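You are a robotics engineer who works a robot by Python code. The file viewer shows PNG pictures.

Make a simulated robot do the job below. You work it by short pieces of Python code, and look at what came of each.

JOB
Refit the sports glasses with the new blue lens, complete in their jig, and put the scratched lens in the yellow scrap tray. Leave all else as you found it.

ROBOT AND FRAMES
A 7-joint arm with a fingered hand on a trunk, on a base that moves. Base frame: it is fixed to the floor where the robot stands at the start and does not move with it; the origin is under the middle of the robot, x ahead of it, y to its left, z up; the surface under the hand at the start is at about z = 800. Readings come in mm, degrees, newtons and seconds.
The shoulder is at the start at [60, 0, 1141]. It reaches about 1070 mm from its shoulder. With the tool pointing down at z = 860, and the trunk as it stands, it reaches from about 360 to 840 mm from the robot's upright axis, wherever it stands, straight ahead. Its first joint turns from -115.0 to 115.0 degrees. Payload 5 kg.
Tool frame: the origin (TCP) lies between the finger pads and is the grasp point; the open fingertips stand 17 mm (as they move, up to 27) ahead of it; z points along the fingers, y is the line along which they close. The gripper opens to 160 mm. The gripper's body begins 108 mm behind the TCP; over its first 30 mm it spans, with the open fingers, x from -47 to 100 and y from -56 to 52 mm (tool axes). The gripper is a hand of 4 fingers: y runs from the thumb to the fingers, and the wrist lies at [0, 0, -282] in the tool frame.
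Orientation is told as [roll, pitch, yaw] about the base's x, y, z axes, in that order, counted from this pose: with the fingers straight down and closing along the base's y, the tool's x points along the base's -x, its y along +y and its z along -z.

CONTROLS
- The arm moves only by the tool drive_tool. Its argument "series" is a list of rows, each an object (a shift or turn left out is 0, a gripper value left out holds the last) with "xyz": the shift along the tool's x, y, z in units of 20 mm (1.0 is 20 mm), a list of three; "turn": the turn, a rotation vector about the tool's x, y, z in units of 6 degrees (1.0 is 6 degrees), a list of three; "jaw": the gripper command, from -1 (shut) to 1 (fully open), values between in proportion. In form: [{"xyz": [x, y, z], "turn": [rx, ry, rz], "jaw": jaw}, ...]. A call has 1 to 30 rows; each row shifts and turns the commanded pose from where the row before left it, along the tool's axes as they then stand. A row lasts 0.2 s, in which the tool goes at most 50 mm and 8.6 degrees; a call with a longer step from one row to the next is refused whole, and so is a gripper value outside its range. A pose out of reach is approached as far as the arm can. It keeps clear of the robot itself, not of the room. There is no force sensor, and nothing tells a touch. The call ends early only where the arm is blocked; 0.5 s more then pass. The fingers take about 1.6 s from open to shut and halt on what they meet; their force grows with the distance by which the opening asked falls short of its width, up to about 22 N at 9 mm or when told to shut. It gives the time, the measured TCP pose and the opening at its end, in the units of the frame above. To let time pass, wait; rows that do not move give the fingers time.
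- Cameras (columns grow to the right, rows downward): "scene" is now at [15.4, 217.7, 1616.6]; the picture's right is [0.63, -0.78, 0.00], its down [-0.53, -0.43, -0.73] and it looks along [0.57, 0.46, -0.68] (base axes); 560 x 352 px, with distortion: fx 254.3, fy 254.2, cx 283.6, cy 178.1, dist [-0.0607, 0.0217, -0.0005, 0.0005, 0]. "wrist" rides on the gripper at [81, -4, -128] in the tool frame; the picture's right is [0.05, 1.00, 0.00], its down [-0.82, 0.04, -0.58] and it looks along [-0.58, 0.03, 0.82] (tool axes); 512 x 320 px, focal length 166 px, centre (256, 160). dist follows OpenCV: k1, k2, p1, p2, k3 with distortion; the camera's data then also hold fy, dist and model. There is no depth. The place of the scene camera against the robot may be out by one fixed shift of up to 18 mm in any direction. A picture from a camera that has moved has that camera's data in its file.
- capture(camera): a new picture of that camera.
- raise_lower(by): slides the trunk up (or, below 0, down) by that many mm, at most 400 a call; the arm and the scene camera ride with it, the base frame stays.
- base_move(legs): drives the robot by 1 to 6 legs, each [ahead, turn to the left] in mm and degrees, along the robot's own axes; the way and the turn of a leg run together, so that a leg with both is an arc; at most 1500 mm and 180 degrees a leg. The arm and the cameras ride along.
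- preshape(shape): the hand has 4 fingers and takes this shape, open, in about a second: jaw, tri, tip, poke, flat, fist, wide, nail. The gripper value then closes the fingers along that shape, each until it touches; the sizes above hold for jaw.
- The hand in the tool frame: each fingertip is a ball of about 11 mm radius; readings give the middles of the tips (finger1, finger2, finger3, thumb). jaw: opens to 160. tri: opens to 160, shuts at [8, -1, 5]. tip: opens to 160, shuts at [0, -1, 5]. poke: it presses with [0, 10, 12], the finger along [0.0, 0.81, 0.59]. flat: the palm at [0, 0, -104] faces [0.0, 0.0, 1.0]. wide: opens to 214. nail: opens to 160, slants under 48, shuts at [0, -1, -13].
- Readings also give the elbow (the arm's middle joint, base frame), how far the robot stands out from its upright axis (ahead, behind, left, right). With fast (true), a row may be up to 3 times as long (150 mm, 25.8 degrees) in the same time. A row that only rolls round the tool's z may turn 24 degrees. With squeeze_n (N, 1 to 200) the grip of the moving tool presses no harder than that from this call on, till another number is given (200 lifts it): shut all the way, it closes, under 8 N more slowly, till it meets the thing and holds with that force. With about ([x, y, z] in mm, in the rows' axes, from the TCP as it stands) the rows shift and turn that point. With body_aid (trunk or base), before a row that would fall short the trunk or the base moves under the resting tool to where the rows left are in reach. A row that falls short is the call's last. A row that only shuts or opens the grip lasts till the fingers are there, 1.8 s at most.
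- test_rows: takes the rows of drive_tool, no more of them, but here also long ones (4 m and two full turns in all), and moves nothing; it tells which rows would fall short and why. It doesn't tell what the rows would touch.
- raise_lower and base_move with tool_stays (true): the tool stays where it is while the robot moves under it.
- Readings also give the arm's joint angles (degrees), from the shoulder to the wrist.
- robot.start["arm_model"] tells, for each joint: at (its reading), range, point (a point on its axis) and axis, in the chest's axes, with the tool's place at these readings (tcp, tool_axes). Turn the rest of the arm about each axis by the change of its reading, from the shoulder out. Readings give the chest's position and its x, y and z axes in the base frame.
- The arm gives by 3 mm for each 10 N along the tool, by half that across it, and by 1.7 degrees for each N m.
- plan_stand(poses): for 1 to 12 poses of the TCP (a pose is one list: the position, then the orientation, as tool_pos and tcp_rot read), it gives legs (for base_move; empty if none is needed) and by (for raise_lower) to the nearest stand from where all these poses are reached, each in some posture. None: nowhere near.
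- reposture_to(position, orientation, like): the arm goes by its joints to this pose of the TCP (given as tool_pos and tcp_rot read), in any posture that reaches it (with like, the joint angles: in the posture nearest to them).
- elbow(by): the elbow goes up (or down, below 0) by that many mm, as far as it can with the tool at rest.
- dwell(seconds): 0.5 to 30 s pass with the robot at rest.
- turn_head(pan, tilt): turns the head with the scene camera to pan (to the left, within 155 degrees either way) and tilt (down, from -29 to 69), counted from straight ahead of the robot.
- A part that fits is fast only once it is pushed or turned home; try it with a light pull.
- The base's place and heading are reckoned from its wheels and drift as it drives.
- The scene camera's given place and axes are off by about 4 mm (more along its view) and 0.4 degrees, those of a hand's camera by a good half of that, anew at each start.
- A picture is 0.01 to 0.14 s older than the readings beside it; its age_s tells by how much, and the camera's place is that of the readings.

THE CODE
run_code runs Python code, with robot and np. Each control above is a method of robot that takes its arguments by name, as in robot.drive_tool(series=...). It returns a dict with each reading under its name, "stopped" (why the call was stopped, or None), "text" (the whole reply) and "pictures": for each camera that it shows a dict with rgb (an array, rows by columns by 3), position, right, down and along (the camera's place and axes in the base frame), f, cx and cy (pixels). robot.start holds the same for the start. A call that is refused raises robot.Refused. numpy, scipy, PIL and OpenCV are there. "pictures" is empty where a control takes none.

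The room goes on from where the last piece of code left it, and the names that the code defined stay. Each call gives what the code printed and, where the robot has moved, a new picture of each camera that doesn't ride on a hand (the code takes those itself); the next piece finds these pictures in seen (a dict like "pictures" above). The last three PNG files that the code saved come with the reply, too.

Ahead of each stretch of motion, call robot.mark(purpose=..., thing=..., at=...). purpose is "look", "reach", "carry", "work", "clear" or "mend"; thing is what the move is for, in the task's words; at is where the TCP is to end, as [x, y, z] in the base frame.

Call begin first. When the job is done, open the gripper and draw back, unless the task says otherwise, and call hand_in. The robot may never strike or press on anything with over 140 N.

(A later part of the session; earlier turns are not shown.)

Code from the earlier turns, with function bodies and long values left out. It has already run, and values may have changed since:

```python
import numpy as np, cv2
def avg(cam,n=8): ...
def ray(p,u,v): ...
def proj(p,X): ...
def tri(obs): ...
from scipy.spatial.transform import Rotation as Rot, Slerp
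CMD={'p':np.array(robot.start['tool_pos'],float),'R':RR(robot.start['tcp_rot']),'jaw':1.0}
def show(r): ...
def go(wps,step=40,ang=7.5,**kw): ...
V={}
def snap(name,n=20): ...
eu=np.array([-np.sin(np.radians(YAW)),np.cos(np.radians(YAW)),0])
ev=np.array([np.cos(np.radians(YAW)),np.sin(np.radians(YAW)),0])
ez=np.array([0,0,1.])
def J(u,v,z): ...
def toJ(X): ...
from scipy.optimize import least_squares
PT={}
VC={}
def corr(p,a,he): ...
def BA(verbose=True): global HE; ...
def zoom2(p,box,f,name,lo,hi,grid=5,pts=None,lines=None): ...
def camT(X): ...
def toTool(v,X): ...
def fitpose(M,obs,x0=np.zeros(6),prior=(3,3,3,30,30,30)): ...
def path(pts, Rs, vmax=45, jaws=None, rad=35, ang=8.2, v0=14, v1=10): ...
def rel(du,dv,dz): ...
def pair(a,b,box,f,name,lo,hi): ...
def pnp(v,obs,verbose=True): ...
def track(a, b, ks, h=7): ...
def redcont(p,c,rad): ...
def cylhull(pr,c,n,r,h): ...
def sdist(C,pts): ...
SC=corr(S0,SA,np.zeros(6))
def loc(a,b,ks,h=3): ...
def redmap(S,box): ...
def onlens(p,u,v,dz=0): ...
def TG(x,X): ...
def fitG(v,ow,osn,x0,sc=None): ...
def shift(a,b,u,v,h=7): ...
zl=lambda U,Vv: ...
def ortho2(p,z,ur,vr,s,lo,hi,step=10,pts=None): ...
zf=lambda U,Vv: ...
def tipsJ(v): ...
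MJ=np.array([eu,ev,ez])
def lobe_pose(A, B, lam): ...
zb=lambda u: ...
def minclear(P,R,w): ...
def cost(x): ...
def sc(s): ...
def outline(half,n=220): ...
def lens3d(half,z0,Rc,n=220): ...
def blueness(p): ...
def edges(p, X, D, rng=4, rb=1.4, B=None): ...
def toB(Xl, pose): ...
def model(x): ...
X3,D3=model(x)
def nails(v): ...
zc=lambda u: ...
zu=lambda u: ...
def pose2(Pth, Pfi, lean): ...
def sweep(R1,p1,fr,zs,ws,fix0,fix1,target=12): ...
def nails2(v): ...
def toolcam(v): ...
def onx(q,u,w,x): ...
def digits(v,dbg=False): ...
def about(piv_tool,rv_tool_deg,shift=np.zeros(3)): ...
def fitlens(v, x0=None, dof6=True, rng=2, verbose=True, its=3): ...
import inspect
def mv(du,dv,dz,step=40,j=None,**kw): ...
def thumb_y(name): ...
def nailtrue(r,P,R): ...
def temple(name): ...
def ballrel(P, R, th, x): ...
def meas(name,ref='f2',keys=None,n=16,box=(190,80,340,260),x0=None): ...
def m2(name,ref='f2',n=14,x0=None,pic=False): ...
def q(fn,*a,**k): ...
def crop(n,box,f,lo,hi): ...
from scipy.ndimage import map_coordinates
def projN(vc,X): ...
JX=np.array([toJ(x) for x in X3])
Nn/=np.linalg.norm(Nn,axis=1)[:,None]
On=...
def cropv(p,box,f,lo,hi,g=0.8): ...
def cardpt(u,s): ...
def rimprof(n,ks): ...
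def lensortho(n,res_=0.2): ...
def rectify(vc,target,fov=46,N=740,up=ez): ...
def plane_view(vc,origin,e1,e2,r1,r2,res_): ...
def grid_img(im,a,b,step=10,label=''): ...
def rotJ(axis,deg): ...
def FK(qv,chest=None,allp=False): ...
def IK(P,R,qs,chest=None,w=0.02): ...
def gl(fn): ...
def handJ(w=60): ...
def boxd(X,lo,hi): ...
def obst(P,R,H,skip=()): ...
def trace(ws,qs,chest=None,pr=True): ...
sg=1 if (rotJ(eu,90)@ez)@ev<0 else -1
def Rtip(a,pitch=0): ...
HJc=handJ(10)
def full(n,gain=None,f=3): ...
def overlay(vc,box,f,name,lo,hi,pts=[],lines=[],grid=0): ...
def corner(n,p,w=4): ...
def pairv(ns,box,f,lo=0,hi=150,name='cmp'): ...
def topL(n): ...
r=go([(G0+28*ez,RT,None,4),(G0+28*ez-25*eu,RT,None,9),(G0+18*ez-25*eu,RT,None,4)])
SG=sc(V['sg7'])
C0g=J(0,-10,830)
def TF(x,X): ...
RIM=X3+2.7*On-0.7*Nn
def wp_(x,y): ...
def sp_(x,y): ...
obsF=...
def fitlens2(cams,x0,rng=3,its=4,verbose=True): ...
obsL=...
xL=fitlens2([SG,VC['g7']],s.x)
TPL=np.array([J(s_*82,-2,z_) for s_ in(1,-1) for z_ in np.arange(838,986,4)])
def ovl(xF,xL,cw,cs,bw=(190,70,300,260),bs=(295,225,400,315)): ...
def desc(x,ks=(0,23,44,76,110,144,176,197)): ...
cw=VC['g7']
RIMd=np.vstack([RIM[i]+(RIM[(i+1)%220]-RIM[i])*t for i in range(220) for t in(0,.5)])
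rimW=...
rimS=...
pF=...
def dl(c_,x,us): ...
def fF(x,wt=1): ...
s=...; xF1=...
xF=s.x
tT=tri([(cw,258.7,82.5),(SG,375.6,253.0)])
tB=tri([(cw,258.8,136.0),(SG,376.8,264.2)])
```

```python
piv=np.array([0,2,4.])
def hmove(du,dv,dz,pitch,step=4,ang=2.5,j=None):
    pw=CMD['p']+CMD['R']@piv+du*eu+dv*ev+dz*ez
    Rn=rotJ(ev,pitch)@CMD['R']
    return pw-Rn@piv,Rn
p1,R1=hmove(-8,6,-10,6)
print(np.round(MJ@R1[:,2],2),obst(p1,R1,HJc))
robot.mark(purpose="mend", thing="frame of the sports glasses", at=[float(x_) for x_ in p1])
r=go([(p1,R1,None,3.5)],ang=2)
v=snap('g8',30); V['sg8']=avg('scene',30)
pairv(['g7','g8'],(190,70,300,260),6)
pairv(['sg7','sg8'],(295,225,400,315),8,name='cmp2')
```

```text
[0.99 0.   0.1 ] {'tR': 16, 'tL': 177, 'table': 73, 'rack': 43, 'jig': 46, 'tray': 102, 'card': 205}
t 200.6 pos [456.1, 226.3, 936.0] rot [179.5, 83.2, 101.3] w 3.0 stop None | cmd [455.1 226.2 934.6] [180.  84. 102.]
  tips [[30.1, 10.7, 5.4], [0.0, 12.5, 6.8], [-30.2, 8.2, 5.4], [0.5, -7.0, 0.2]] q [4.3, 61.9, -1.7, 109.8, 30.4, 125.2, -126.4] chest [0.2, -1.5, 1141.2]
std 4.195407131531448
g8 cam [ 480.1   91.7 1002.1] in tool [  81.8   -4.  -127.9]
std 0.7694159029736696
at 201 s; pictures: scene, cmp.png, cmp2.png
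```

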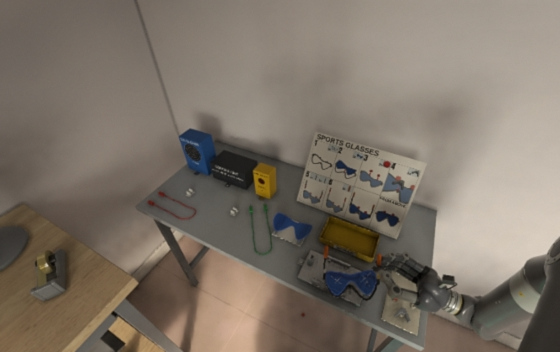

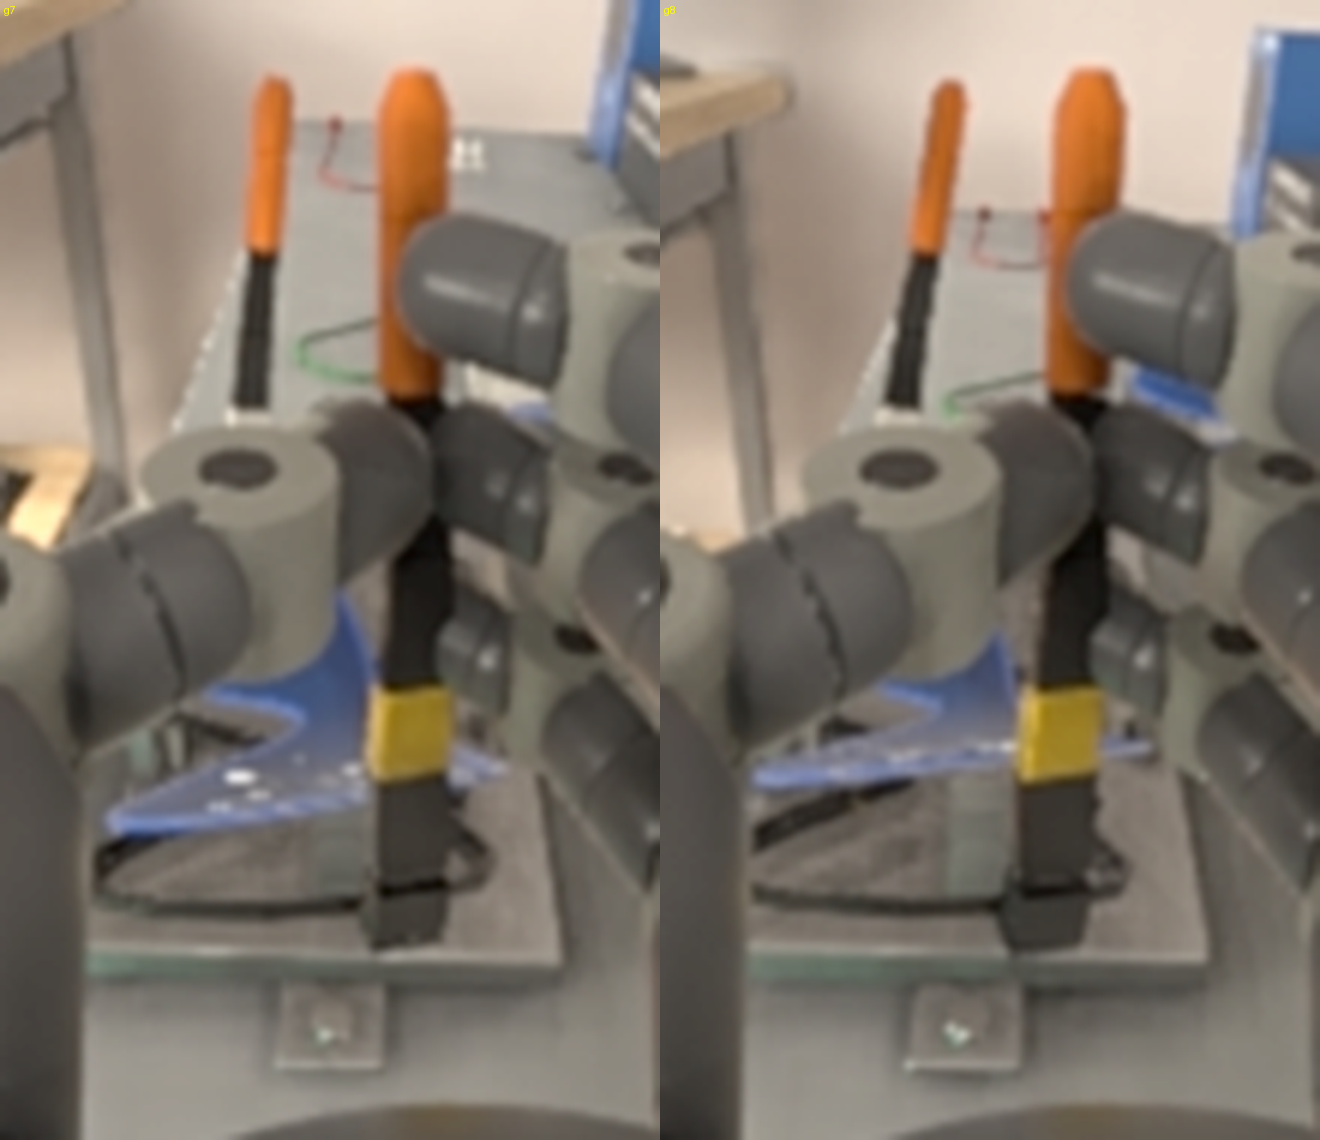

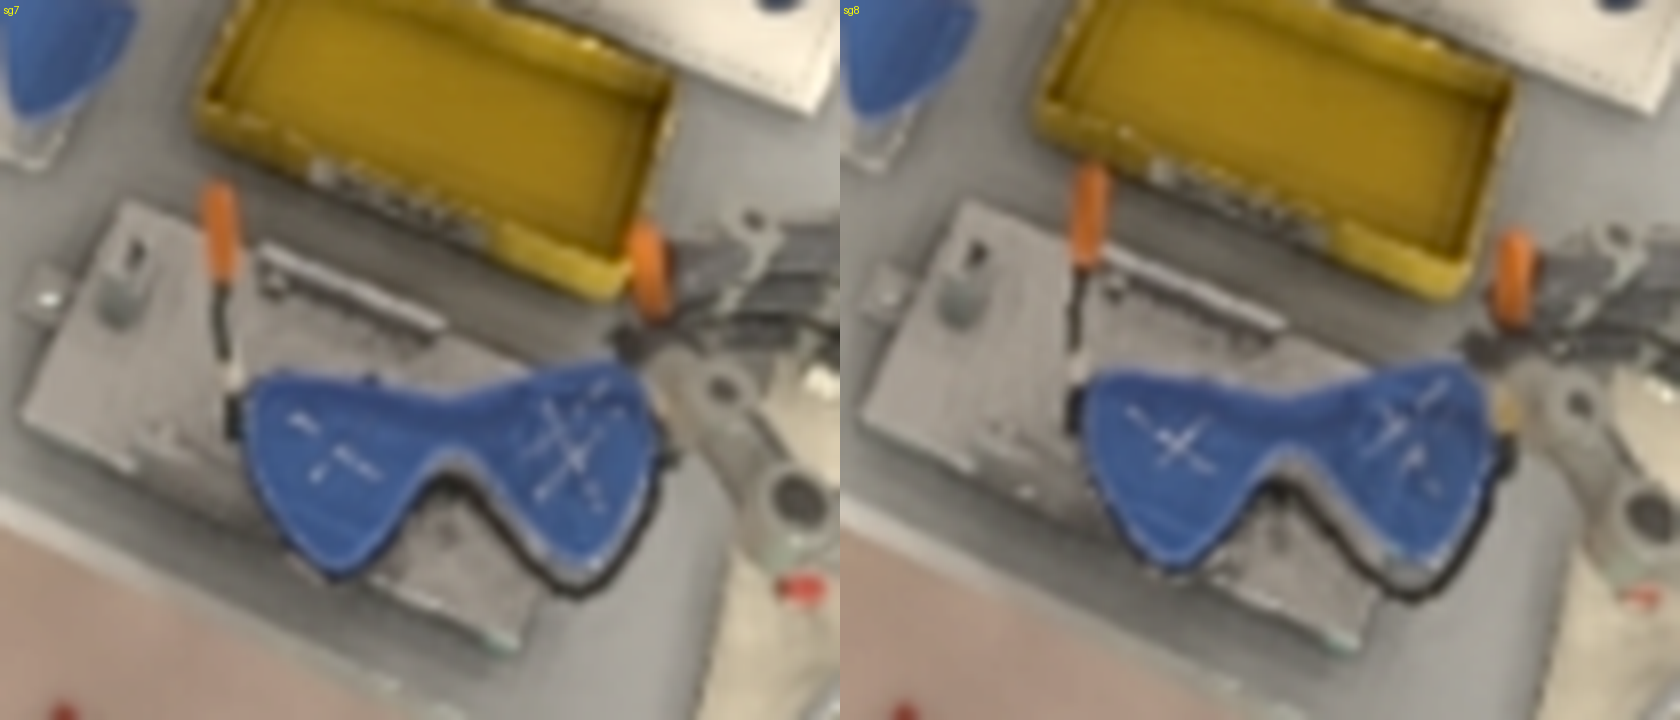

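```python
from scipy.ndimage import gaussian_filter, gaussian_laplace
from scipy.optimize import minimize
def ridge(c_,s_):
    L_=np.log(c_['rgb'].astype(float).mean(2)+12); return gaussian_laplace(L_,s_)*s_*s_
def orange(c_,s_):
    im=c_['rgb'].astype(float); return gaussian_filter(np.clip((im[...,0]-1.5*im[...,1])/(im[...,0]+20),0,0.4),s_)
TLb=np.array([J(82+(1.5 if 900<z_<935 else 0),-2,z_) for z_ in list(np.arange(842,872,2))+list(np.arange(896,940,2))]); TLo=np.array([J(82,-2,z_) for z_ in np.arange(944,983,2)])
def fitframe(cams,x0,sigs=(1.6,1.0),wt=1.0,verbose=True):
    x=np.array(x0,float)
    for s_ in sigs:
        Ms=[(c_,np.clip(ridge(c_,s_),-0.05,0.25),orange(c_,s_*1.3)) for c_ in cams]
        def cost(y):
            t=0
            for c_,Rg,Og in Ms:
                U=proj(c_,TF(y,RIM)); t+=map_coordinates(Rg,[U[:,1],U[:,0]],order=1,mode='nearest').sum()
                U=proj(c_,TF(y,TLb)); t+=wt*0.5*map_coordinates(Rg,[U[:,1],U[:,0]],order=1,mode='nearest').sum()
                U=proj(c_,TF(y,TLo)); t+=wt*map_coordinates(Og,[U[:,1],U[:,0]],order=1,mode='nearest').sum()
            return -t
        s=minimize(cost,x,method='Nelder-Mead',options={'initial_simplex':x+np.vstack([np.zeros(6),np.eye(6)*1.2]),'xatol':0.02,'fatol':1e-3,'maxiter':1500}); x=s.x
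    if verbose: print('frame',x.round(1),'score',round(-s.fun,1))
    return x
KP={'hingeL':J(82,-2,838.3),'hingeR':J(-82,-2,838.3),'bossL':J(30.5,31.2,822),'bossR':J(-29.5,31.2,822),'nose':J(0.8,-12,820),'dip':J(0.5,21.4,822),'topL':J(82,-2,985),'pinch':J(-83,-2,927),'lobeL':J(46,-56,829.5),'lobeR':J(-46,-56,829.5)}
def kp(x): print({k:np.round(toJ(TF(x,p_)[0])).astype(int).tolist() for k,p_ in KP.items()})
x7=fitframe([SG,VC['g7']],xF); kp(x7)
VC['g8']=corr(V['g8'],np.zeros(6),HE); print(proj(VC['g8'],PT['jigFR']))
P,R=pnp('g8',{'jigFR':(190+(1208-660)/6-.5,70+958/6-.5)})
S8=sc(V['sg8'])
x8=fitframe([S8,VC['g8']],x7+np.array([0,1,-5,3,4,0]),sigs=(2.2,1.6,1.0)); kp(x8)
xL8=fitlens2([S8,VC['g8']],xL)
ovl(x8,xL8,VC['g8'],S8)
```

```text
frame [-59.3 -19.1   5.9   7.7 -10.3  19.7] score 50.7
{'hingeL': [21, -49, 830], 'hingeR': [-131, 8, 855], 'bossL': [-19, -2, 817], 'bossR': [-75, 19, 826], 'nose': [-61, -32, 826], 'dip': [-50, -1, 823], 'topL': [50, -35, 973], 'pinch': [-114, 17, 942], 'lobeL': [-32, -88, 836], 'lobeR': [-117, -56, 850]}
[[281.53372958 229.7468793 ]]
g8 tcp [-120.2    4.9  935.8] act-cmd [-0.1  1.9  1.2] rms 0.06
frame [-57.3 -18.3   1.6  10.5  -5.7  19. ] score 49.1
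{'hingeL': [23, -47, 833], 'hingeR': [-131, 8, 844], 'bossL': [-17, -1, 814], 'bossR': [-73, 18, 818], 'nose': [-58, -32, 822], 'dip': [-48, -1, 818], 'topL': [42, -23, 976], 'pinch': [-121, 22, 931], 'lobeL': [-29, -86, 837], 'lobeR': [-115, -56, 843]}
lens [-57.1 -15.   18.3   3.5 -15.6  20.1] [220, 60] err 0.21
at 201 s; pictures: ov.png, ov2.png
```

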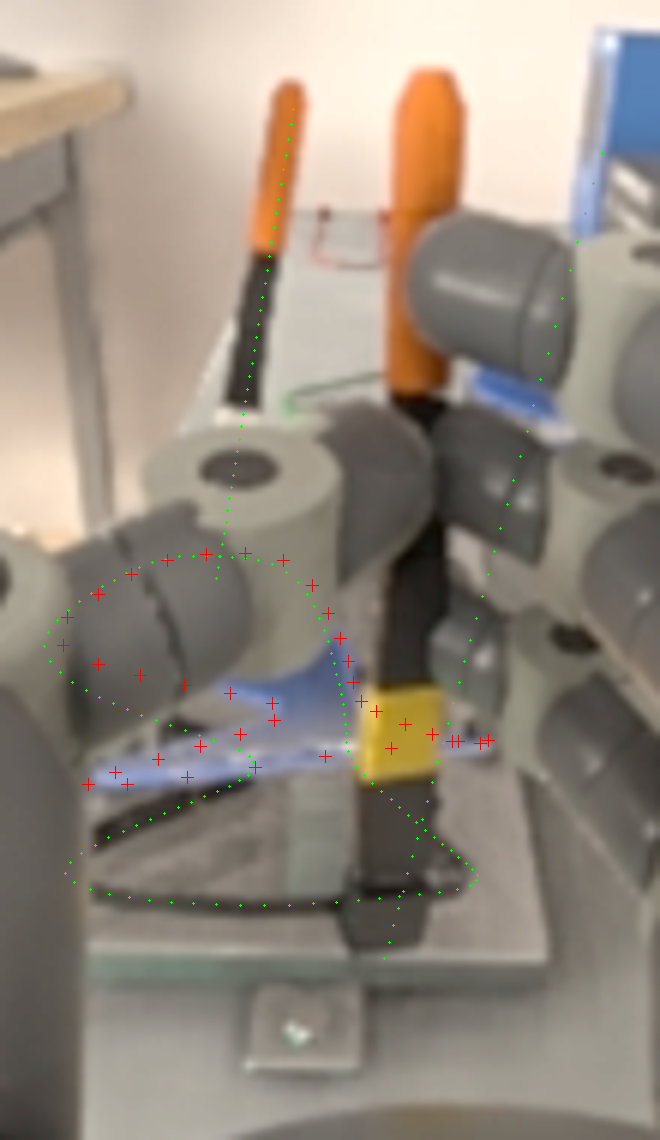

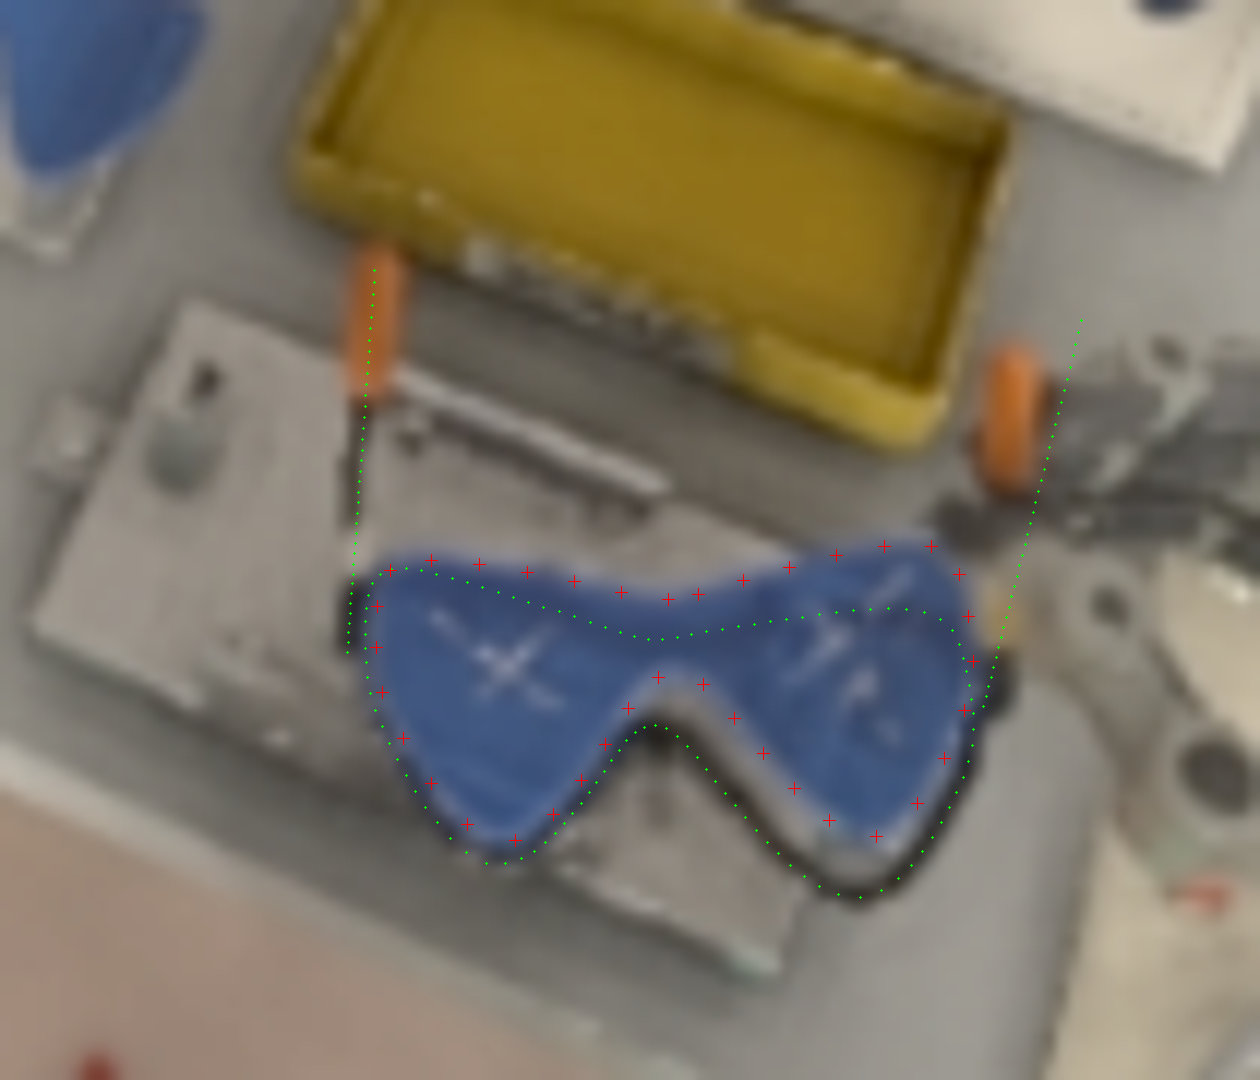

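```python
def wallpts(x):
    X=toJ(TF(x,RIM-2.0*Nn)); m=(X[:,1]<-59.7)&(X[:,1]>-66)&(np.abs(X[:,0])<55); return np.where(m)[0],X[m]
for x_ in (x7,x8): print(np.round(wallpts(x_)[1],1))
ks,Xw=wallpts(x8); k0=ks[Xw[:,2].argmin()]; Pw=(RIM-2.0*Nn)[k0]; Pw8=toJ(TF(x8,Pw)[0])
def fr(x): return np.r_[toJ(TF(x,Pw)[0])-Pw8,toJ(TF(x,KP['bossL'])[0])[2]-811,toJ(TF(x,KP['bossR'])[0])[2]-811,x[5]-x8[5]]
xr=least_squares(fr,x8).x; print(xr.round(1)); kp(xr); print(np.round(wallpts(xr)[1],1))
Xr=toJ(TF(xr,RIM)); 
for nm,c_ in {'pillarR':(-46,-52),'nosepillar':(0.8,-12),'post':(-85,-2)}.items():
    d_=np.hypot(Xr[:,0]-c_[0],Xr[:,1]-c_[1]); print(nm,d_.min().round(1),Xr[d_.argmin()].round(1))
print('lowest rim',Xr[:,2].min())
for zc_ in (850,870): print('com',np.round(toJ(TF(xr,J(0,-4,zc_))[0])))
print(np.round(MJ@Rot.from_rotvec(MJ.T@np.radians(xr[3:])).as_matrix()@ez,2))
```

```text
[[ 14.  -60.4 840.2]
 [ 12.9 -62.4 840.3]
 [ 11.7 -64.3 840.4]
 [-46.2 -64.2 830.5]
 [-46.8 -62.1 830.2]
 [-47.4 -60.1 829.9]]
[[ 13.9 -61.3 843. ]
 [ 12.6 -63.2 843.1]
 [ 11.1 -64.9 843.1]
 [-42.6 -65.2 829.8]
 [-43.2 -63.2 829.3]
 [-43.8 -61.3 828.8]]
[-57.6 -18.3  -1.3  13.8  -2.3  19. ]
{'hingeL': [23, -46, 835], 'hingeR': [-132, 8, 835], 'bossL': [-16, -2, 811], 'bossR': [-73, 17, 811], 'nose': [-58, -33, 819], 'dip': [-48, -2, 813], 'topL': [35, -12, 977], 'pinch': [-126, 28, 921], 'lobeL': [-29, -86, 839], 'lobeR': [-116, -56, 839]}
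[[ 13.1 -59.9 845.8]
 [ 11.8 -61.7 845.9]
 [ 10.4 -63.5 845.9]
 [  8.9 -65.2 845.9]
 [-42.6 -65.1 830.1]
 [-43.2 -63.2 829.4]
 [-43.8 -61.3 828.8]]
pillarR 0.9 [-46.  -52.9 828.4]
nosepillar 2.9 [  1.5  -9.2 822.4]
post 19.8 [-76.   15.7 817.4]
lowest rim 814.9815028732411
com [-54. -18. 847.]
com [-53. -14. 866.]
[0.08 0.23 0.97]
at 201 s; pictures: none, as the robot has not moved
```

```python
pw=CMD['p']+CMD['R']@piv+(-9*eu+17*ev-12*ez)
R2=rotJ(eu,-sg*9)@rotJ(ev,4)@CMD['R']; p2=pw-R2@piv
print(np.round(MJ@R2[:,0],2),np.round(MJ@R2[:,2],2),obst(p2,R2,HJc))
robot.mark(purpose="mend", thing="frame of the sports glasses", at=[float(x_) for x_ in p2])
r=go([(p2,R2,None,4)],ang=2)
v=snap('g9',30); V['sg9']=avg('scene',30)
VC['g9']=corr(V['g9'],np.zeros(6),HE); S9=sc(V['sg9'])
x9=fitframe([S9,VC['g9']],xr,sigs=(2.2,1.6,1.0)); kp(x9)
xL9=fitlens2([S9,VC['g9']],xL8)
ovl(x9,xL9,VC['g9'],S9,bw=(180,70,300,260))
```

```text
[-0.17  0.15  0.97] [0.98 0.03 0.17] {'tR': 24, 'tL': 185, 'table': 49, 'rack': 20, 'jig': 34, 'tray': 85, 'card': 187}
t 202.1 pos [473.3, 221.4, 925.0] rot [-138.9, 75.9, 142.3] w 3.0 stop None | cmd [473.5 221.  922.6] [-137.6   76.6  143.6]
  tips [[30.1, 8.9, 4.9], [0.0, 12.5, 6.8], [-30.2, 8.2, 5.4], [0.5, -7.0, 0.2]] q [4.8, 66.8, -1.6, 105.0, 28.3, 131.0, -120.7] chest [0.0, -1.2, 1141.5]
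std 3.974891252884716
g9 cam [508.   84.9 979.2] in tool [  79.6   -3.4 -128.2]
std 0.7690579671101428
frame [-59.6 -17.2  -2.2  15.1  -0.9  19.1] score 52.0
{'hingeL': [21, -44, 836], 'hingeR': [-134, 9, 831], 'bossL': [-18, -2, 810], 'bossR': [-75, 18, 809], 'nose': [-60, -32, 819], 'dip': [-50, -1, 812], 'topL': [29, -7, 978], 'pinch': [-130, 32, 917], 'lobeL': [-31, -84, 840], 'lobeR': [-118, -54, 838]}
lens [-59.4 -11.   22.3   6.3 -12.7  22.1] [220, 64] err 0.18
at 202 s; pictures: scene, ov.png, ov2.png
```

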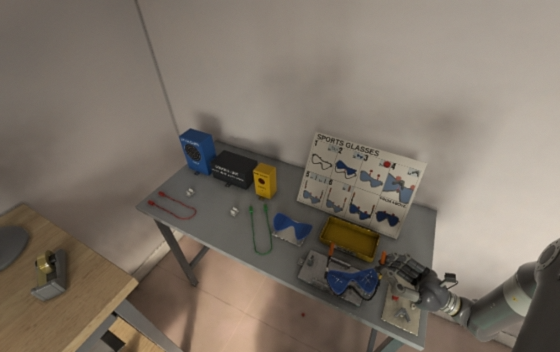

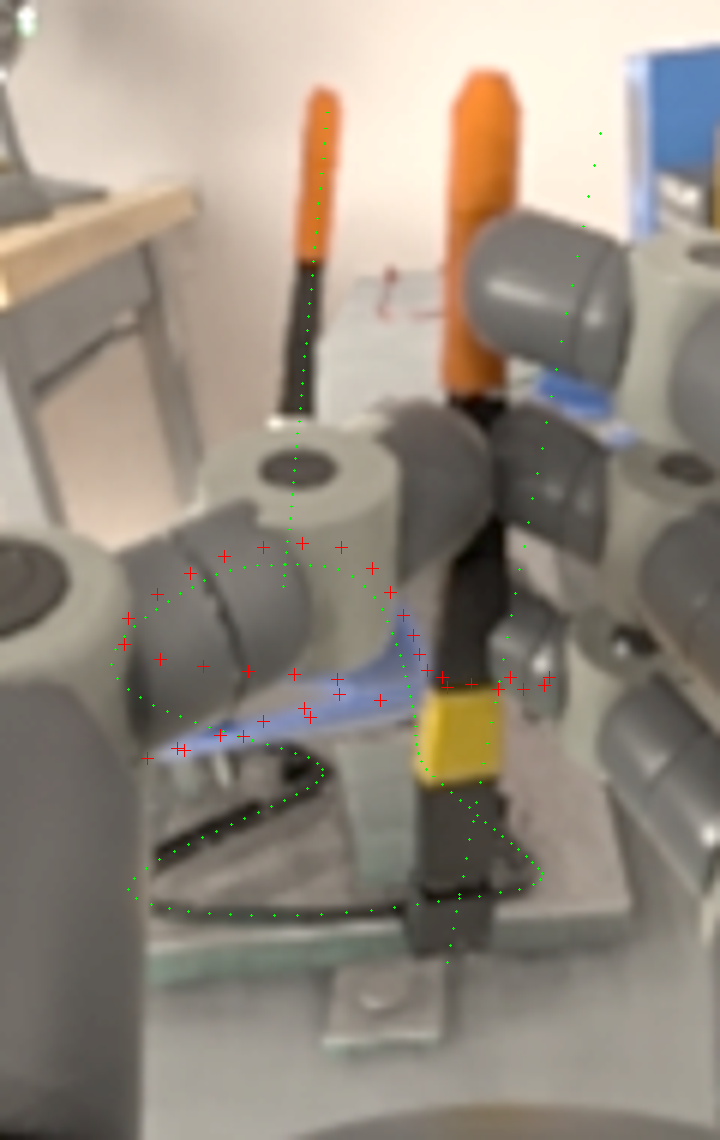

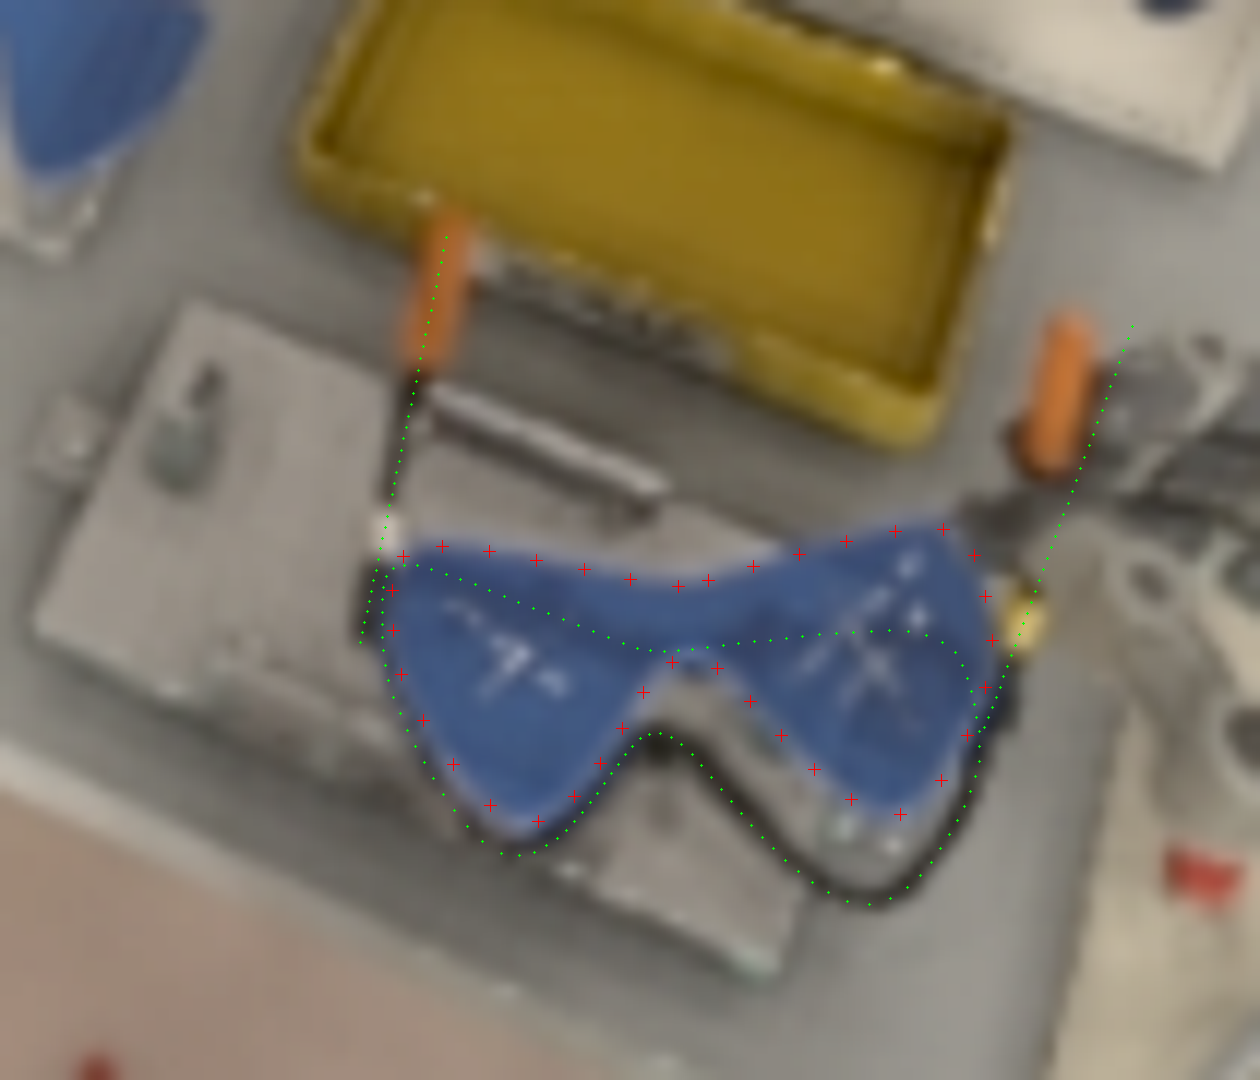

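```python
Pn=np.array(r['tool_pos']); Rn=CMD['R']; XL=TF(xL9,X3)
for w_ in (0,20,40):
    print(w_,[round(float(np.linalg.norm(XL-(Pn+Rn@np.array(t_)),axis=1).min()-12.4),1) for t_ in [(-30,11+w_/2,6),(0,11+w_/2,6),(0,-13-w_/2,4)]])
robot.mark(purpose="clear", thing="frame of the sports glasses", at=[float(x_) for x_ in CMD['p']])
rows=[{'jaw':j_,'xyz':[0,0,0.001]} for j_ in (-0.95,-0.9,-0.85,-0.8,-0.74,-0.68,-0.62)]
r=robot.drive_tool(series=rows); CMD['jaw']=-0.62; show(r)
v=snap('g10',30); V['sg10']=avg('scene',30)
VC['g10']=corr(V['g10'],np.zeros(6),HE); S10=sc(V['sg10'])
x10=fitframe([S10,VC['g10']],x9,sigs=(2.2,1.6,1.0)); kp(x10)
xL10=fitlens2([S10,VC['g10']],xL9)
ovl(x10,xL10,VC['g10'],S10,bw=(180,70,300,260))
```

```text
0 [2.8, 32.6, 32.3]
20 [4.8, 33.9, 33.8]
40 [9.8, 36.4, 36.3]
t 204.8 pos [475.5, 221.3, 924.5] rot [-138.5, 76.6, 142.9] w 28.7 stop None | cmd [473.5 221.  922.6] [-137.6   76.6  143.6]
  tips [[30.1, 25.9, 7.0], [-0.5, 25.0, 6.7], [-29.9, 26.2, 5.6], [-0.9, -28.6, 4.6]] q [4.6, 66.6, -1.9, 105.1, 28.5, 130.7, -120.7] chest [0.1, -1.0, 1141.4]
std 3.4571305463082624
g10 cam [507.8  85.9 980.9] in tool [  79.8   -5.7 -127.1]
std 0.769172276205754
frame [-58.6 -16.8  -0.4  16.2  -3.1  18.5] score 56.0
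{'hingeL': [22, -44, 835], 'hingeR': [-133, 9, 836], 'bossL': [-18, -1, 810], 'bossR': [-75, 18, 810], 'nose': [-59, -32, 821], 'dip': [-49, -1, 813], 'topL': [37, -5, 975], 'pinch': [-125, 33, 921], 'lobeL': [-29, -84, 842], 'lobeR': [-116, -54, 842]}
lens [-57.6  -9.5  20.4   7.  -16.2  20.7] [220, 106] err 0.2
at 205 s; pictures: scene, ov.png, ov2.png
```

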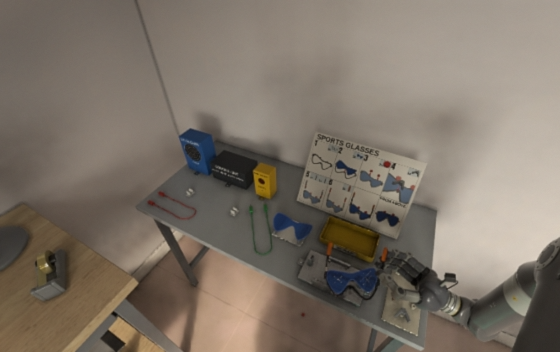

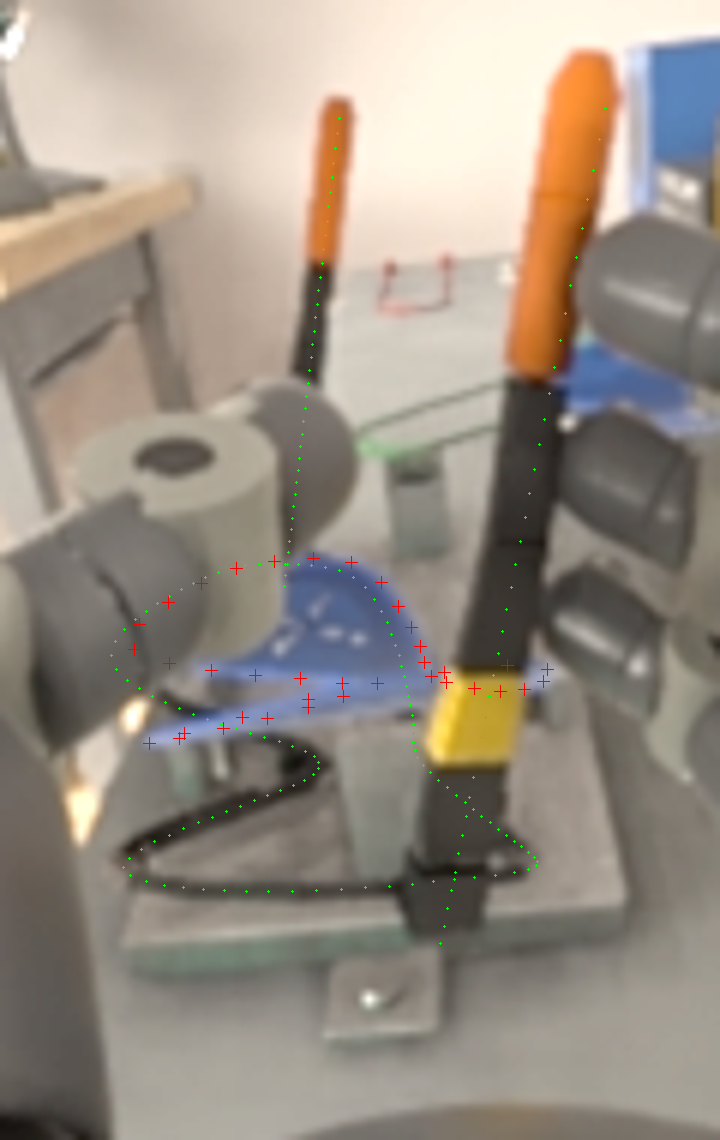

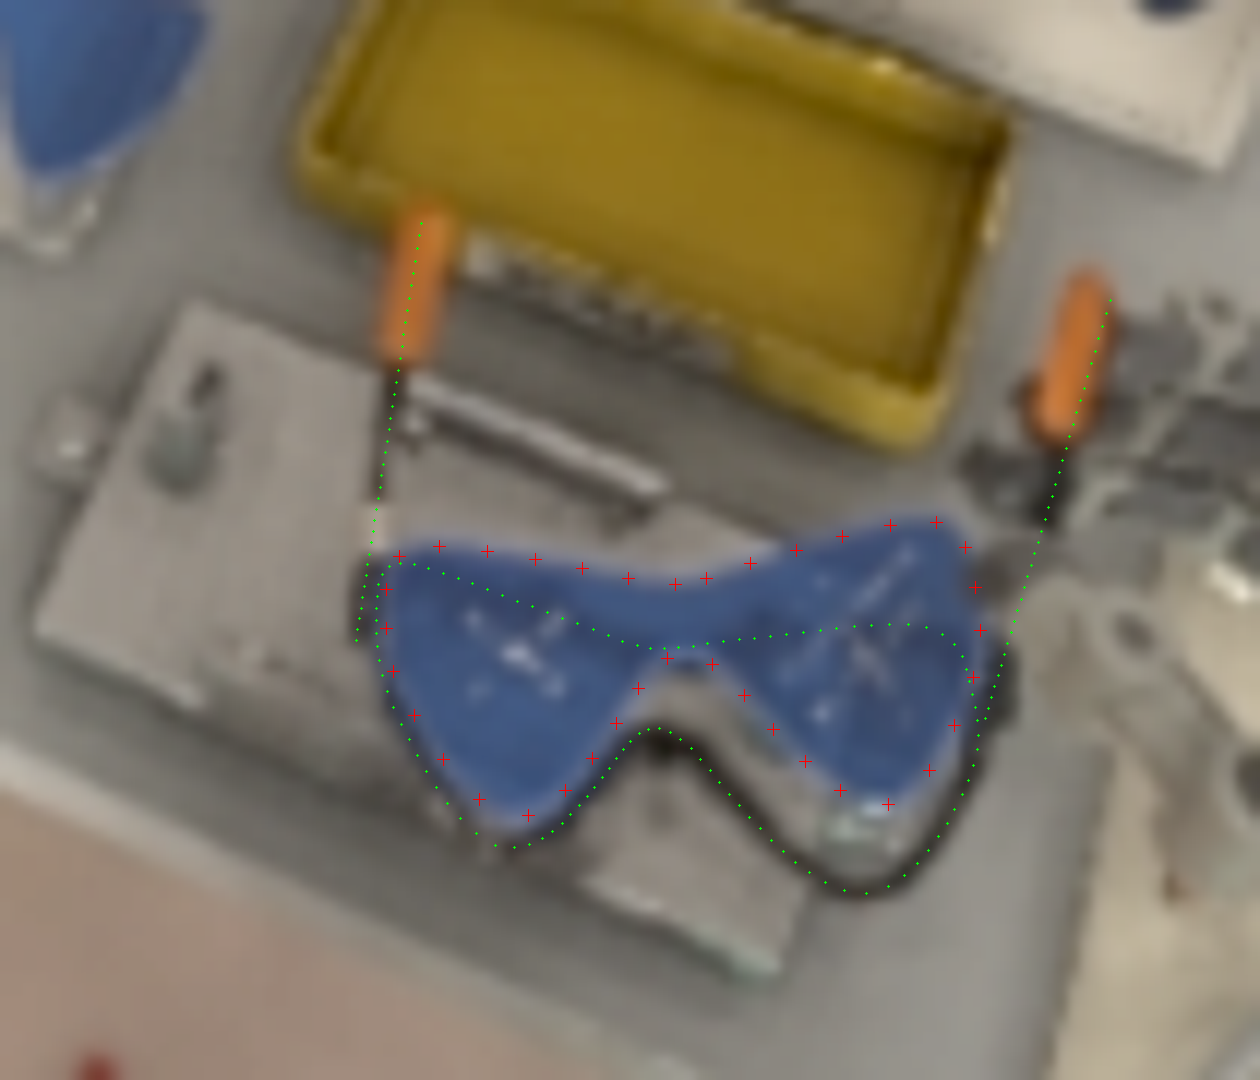

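```python
rows=[{'jaw':j_,'xyz':[0,0,0.001]} for j_ in (-0.56,-0.5,-0.44,-0.38)]
r=robot.drive_tool(series=rows); CMD['jaw']=-0.38; show(r)
v=snap('g11',30); V['sg11']=avg('scene',30)
VC['g11']=corr(V['g11'],np.zeros(6),HE); S11=sc(V['sg11'])
pairv(['g10','g11'],(180,70,310,260),6)
pairv(['g9','g10','g11'],(235,185,285,235),11,hi=100,name='cmp2')
```

```text
t 206.7 pos [475.5, 221.3, 924.5] rot [-138.5, 76.6, 142.9] w 46.6 stop None | cmd [473.5 221.  922.6] [-137.6   76.6  143.6]
  tips [[30.5, 35.7, 7.3], [-0.3, 35.1, 7.2], [-29.9, 34.9, 7.1], [-0.2, -37.0, 4.9]] q [4.6, 66.6, -1.9, 105.1, 28.5, 130.7, -120.7] chest [0.1, -1.0, 1141.4]
std 4.01763154562792
g11 cam [507.8  85.9 980.8] in tool [  79.7   -5.7 -127.2]
std 0.7694386136082696
at 207 s; pictures: scene, cmp.png, cmp2.png
```

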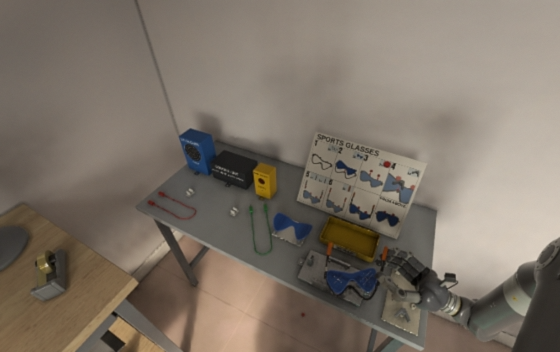

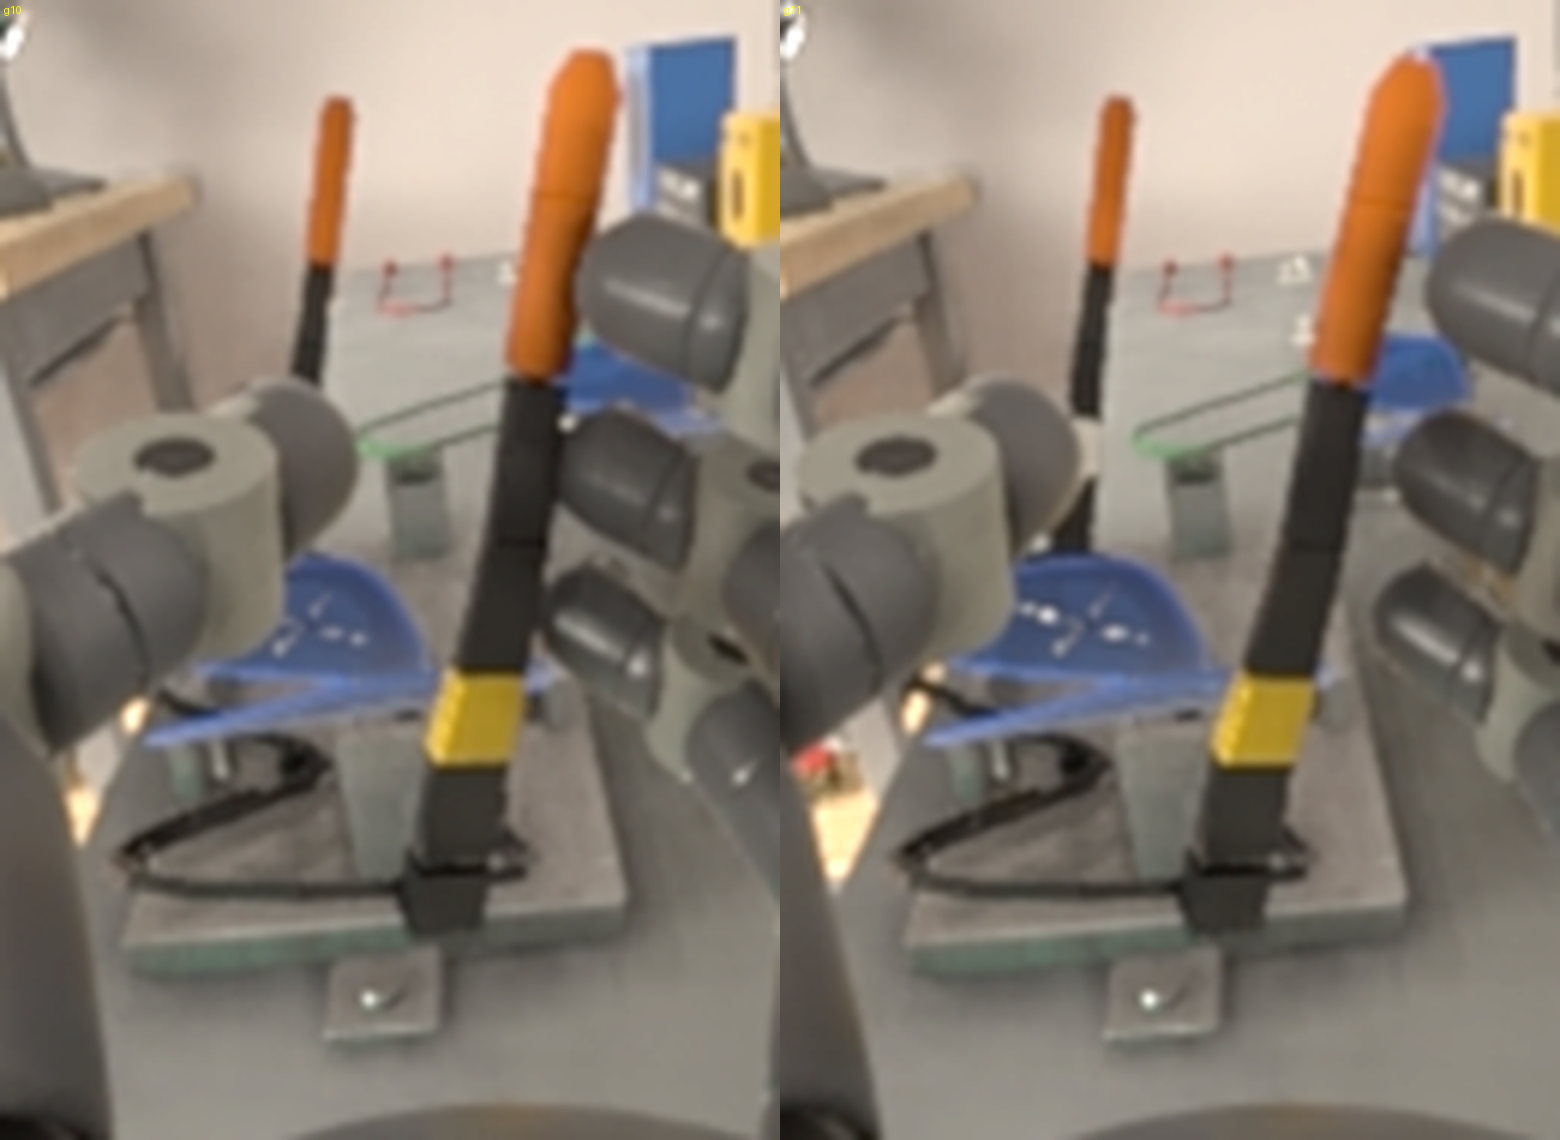

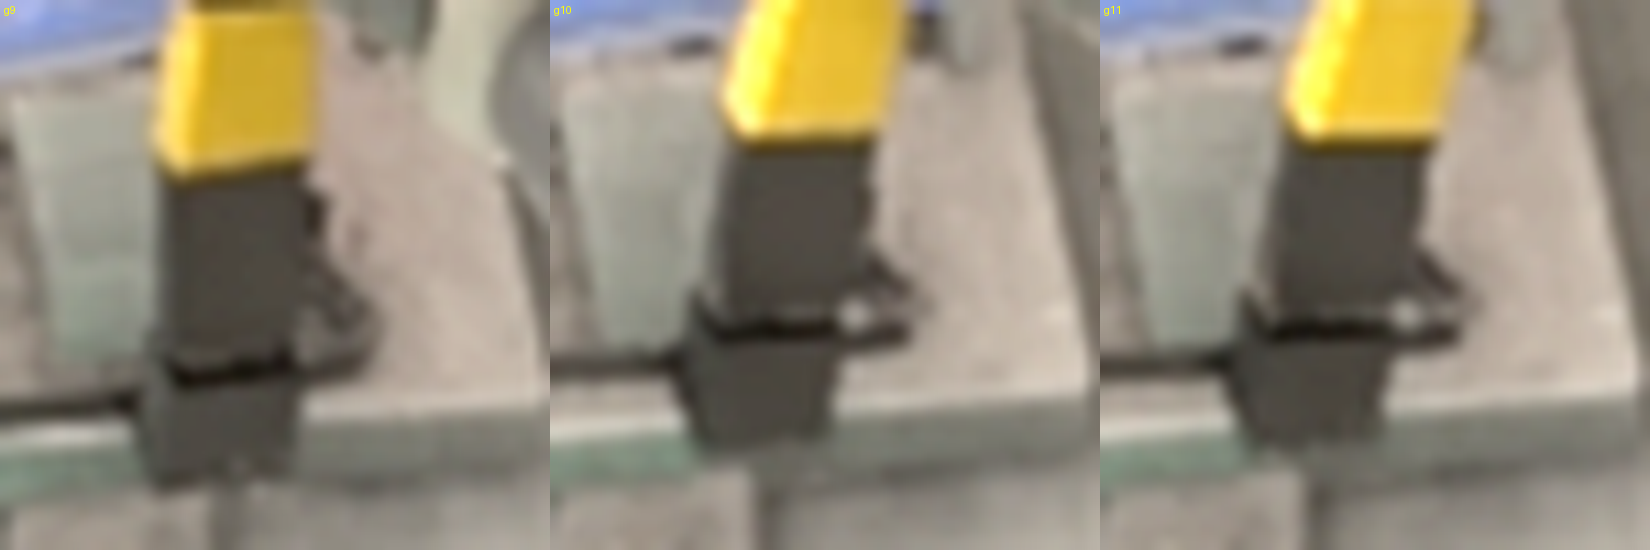

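```python
x11=fitframe([S11,VC['g11']],x10,sigs=(1.6,1.0)); kp(x11)
xL11=fitlens2([S11,VC['g11']],xL10); desc(xL11)
def sleeve(c_,box):
    x0,y0,x1,y1=box; im=c_['rgb'][y0:y1,x0:x1].astype(float); o=np.clip((im[...,0]-1.5*im[...,1])/(im[...,0]+20)-0.03,0,0.15)
    yy,xx=np.mgrid[y0:y1,x0:x1]; c=np.array([(o*xx).sum(),(o*yy).sum()])/o.sum(); return c
cR=tri([(VC['g11'],*sleeve(VC['g11'],(262,72,300,138))),(S11,*sleeve(S11,(376,240,395,266)))]); cL=tri([(VC['g11'],*sleeve(VC['g11'],(225,80,245,118))),(S11,*sleeve(S11,(322,236,338,258)))])
print(toJ(cR[0]),cR[1],toJ(cL[0]),cL[1], toJ(TF(x11,J(82,-2,963))),toJ(TF(x11,J(-82,-2,963))))
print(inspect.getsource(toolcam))
def toolpt(n,px,x):
    c_=toolcam(n); p_,d_=ray(c_,*px); p_=np.array(p_); d_=np.array(d_); return np.round(p_+d_*(x-p_[0])/d_[0],1)
for n,pts_ in {'g2':[((620/3,439/3),12.5,'thDIP'),((462/3,515/3),15,'thPIP'),((935/3,449/3),11,'f2DIP'),((965/3,343/3),41,'f1DIP'),((1115/3,418/3),43,'f1PIP')],'g1':[((585/3,439/3),12.5,'thDIP'),((427/3,524/3),15,'thPIP'),((970/3,455/3),11,'f2DIP'),((1008/3,346/3),41,'f1DIP'),((1155/3,427/3),43,'f1PIP')],'f1':[((581/3,442/3),12.5,'thDIP'),((412/3,530/3),15,'thPIP'),((940/3,466/3),11,'f2DIP')]}.items():
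    print(n,V[n]['tips'][[1,3]].tolist(),{nm:toolpt(n,(p_[0]-.5,p_[1]-.5),x_).tolist() for p_,x_,nm in pts_})
```

```text
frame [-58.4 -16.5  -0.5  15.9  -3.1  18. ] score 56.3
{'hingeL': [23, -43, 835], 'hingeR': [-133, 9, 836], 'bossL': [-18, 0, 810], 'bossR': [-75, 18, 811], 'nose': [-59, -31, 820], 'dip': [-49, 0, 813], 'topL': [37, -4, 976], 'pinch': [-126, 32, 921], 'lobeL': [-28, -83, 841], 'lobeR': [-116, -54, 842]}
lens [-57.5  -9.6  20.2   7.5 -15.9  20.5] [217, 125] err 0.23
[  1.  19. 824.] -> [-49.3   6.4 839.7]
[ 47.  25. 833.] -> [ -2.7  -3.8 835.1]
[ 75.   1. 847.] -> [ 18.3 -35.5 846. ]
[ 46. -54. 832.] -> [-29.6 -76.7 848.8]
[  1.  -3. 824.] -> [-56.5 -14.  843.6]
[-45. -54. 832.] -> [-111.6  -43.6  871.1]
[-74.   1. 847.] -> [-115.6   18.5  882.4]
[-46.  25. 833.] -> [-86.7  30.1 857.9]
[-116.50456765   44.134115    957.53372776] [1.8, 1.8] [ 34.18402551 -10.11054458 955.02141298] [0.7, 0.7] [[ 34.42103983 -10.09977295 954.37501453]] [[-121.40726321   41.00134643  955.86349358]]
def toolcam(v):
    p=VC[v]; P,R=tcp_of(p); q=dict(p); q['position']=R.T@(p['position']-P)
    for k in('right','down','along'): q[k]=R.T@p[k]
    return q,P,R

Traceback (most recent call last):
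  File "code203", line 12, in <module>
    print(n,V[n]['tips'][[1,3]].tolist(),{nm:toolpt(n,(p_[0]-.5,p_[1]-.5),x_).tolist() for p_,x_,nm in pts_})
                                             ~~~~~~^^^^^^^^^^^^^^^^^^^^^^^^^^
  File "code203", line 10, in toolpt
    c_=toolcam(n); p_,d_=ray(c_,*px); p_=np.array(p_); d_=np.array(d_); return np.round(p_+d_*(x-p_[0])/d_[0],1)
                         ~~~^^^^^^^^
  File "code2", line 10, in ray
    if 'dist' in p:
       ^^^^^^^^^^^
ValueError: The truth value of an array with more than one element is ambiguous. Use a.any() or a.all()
at 207 s; pictures: none, as the robot has not moved
```

```python
def toolpt(n,px,x):
    c_=toolcam(n)[0]; p_,d_=ray(c_,*px); p_=np.array(p_); d_=np.array(d_); return np.round(p_+d_*(x-p_[0])/d_[0],1)
for n,pts_ in {'g2':[((620/3,439/3),12.5,'thDIP'),((462/3,515/3),15,'thPIP'),((935/3,449/3),11,'f2DIP'),((965/3,343/3),41,'f1DIP'),((1115/3,418/3),43,'f1PIP')],'g1':[((585/3,439/3),12.5,'thDIP'),((427/3,524/3),15,'thPIP'),((970/3,455/3),11,'f2DIP'),((1008/3,346/3),41,'f1DIP'),((1155/3,427/3),43,'f1PIP')],'f1':[((581/3,442/3),12.5,'thDIP'),((412/3,530/3),15,'thPIP'),((940/3,466/3),11,'f2DIP')]}.items():
    print(n,V[n]['tips'][[1,3]].tolist(),{nm:toolpt(n,(p_[0]-.5,p_[1]-.5),x_).tolist() for p_,x_,nm in pts_})
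# the new lens on its stand, from the scene pictures and the two side views
S1=sc(V['sg1'])
cropv(V['sg1'],(262,200,322,255),16,0,170).save('/tmp/new.png')
cropv(V['g1'],(255,95,315,145),16,0,170).save('/tmp/new2.png')
```

```text
g2 [[0.2, 26.2, 6.6], [0.7, -29.0, 4.2]] {'thDIP': [12.5, -39.3, -15.4], 'thPIP': [15.0, -61.6, -51.5], 'f2DIP': [11.0, 46.1, -10.8], 'f1DIP': [41.0, 46.2, -10.4], 'f1PIP': [43.0, 58.8, -51.5]}
g1 [[0.2, 39.0, 6.6], [0.3, -40.7, 4.0]] {'thDIP': [12.5, -48.2, -16.2], 'thPIP': [15.0, -66.7, -54.6], 'f2DIP': [11.0, 55.2, -13.2], 'f1DIP': [41.0, 56.6, -10.9], 'f1PIP': [43.0, 64.2, -54.2]}
f1 [[-0.8, 20.0, -11.9], [0.2, -25.2, -14.1]] {'thDIP': [12.5, -48.8, -17.8], 'thPIP': [15.0, -68.5, -56.4], 'f2DIP': [11.0, 45.1, -19.4]}
at 207 s; pictures: new.png, new2.png
```

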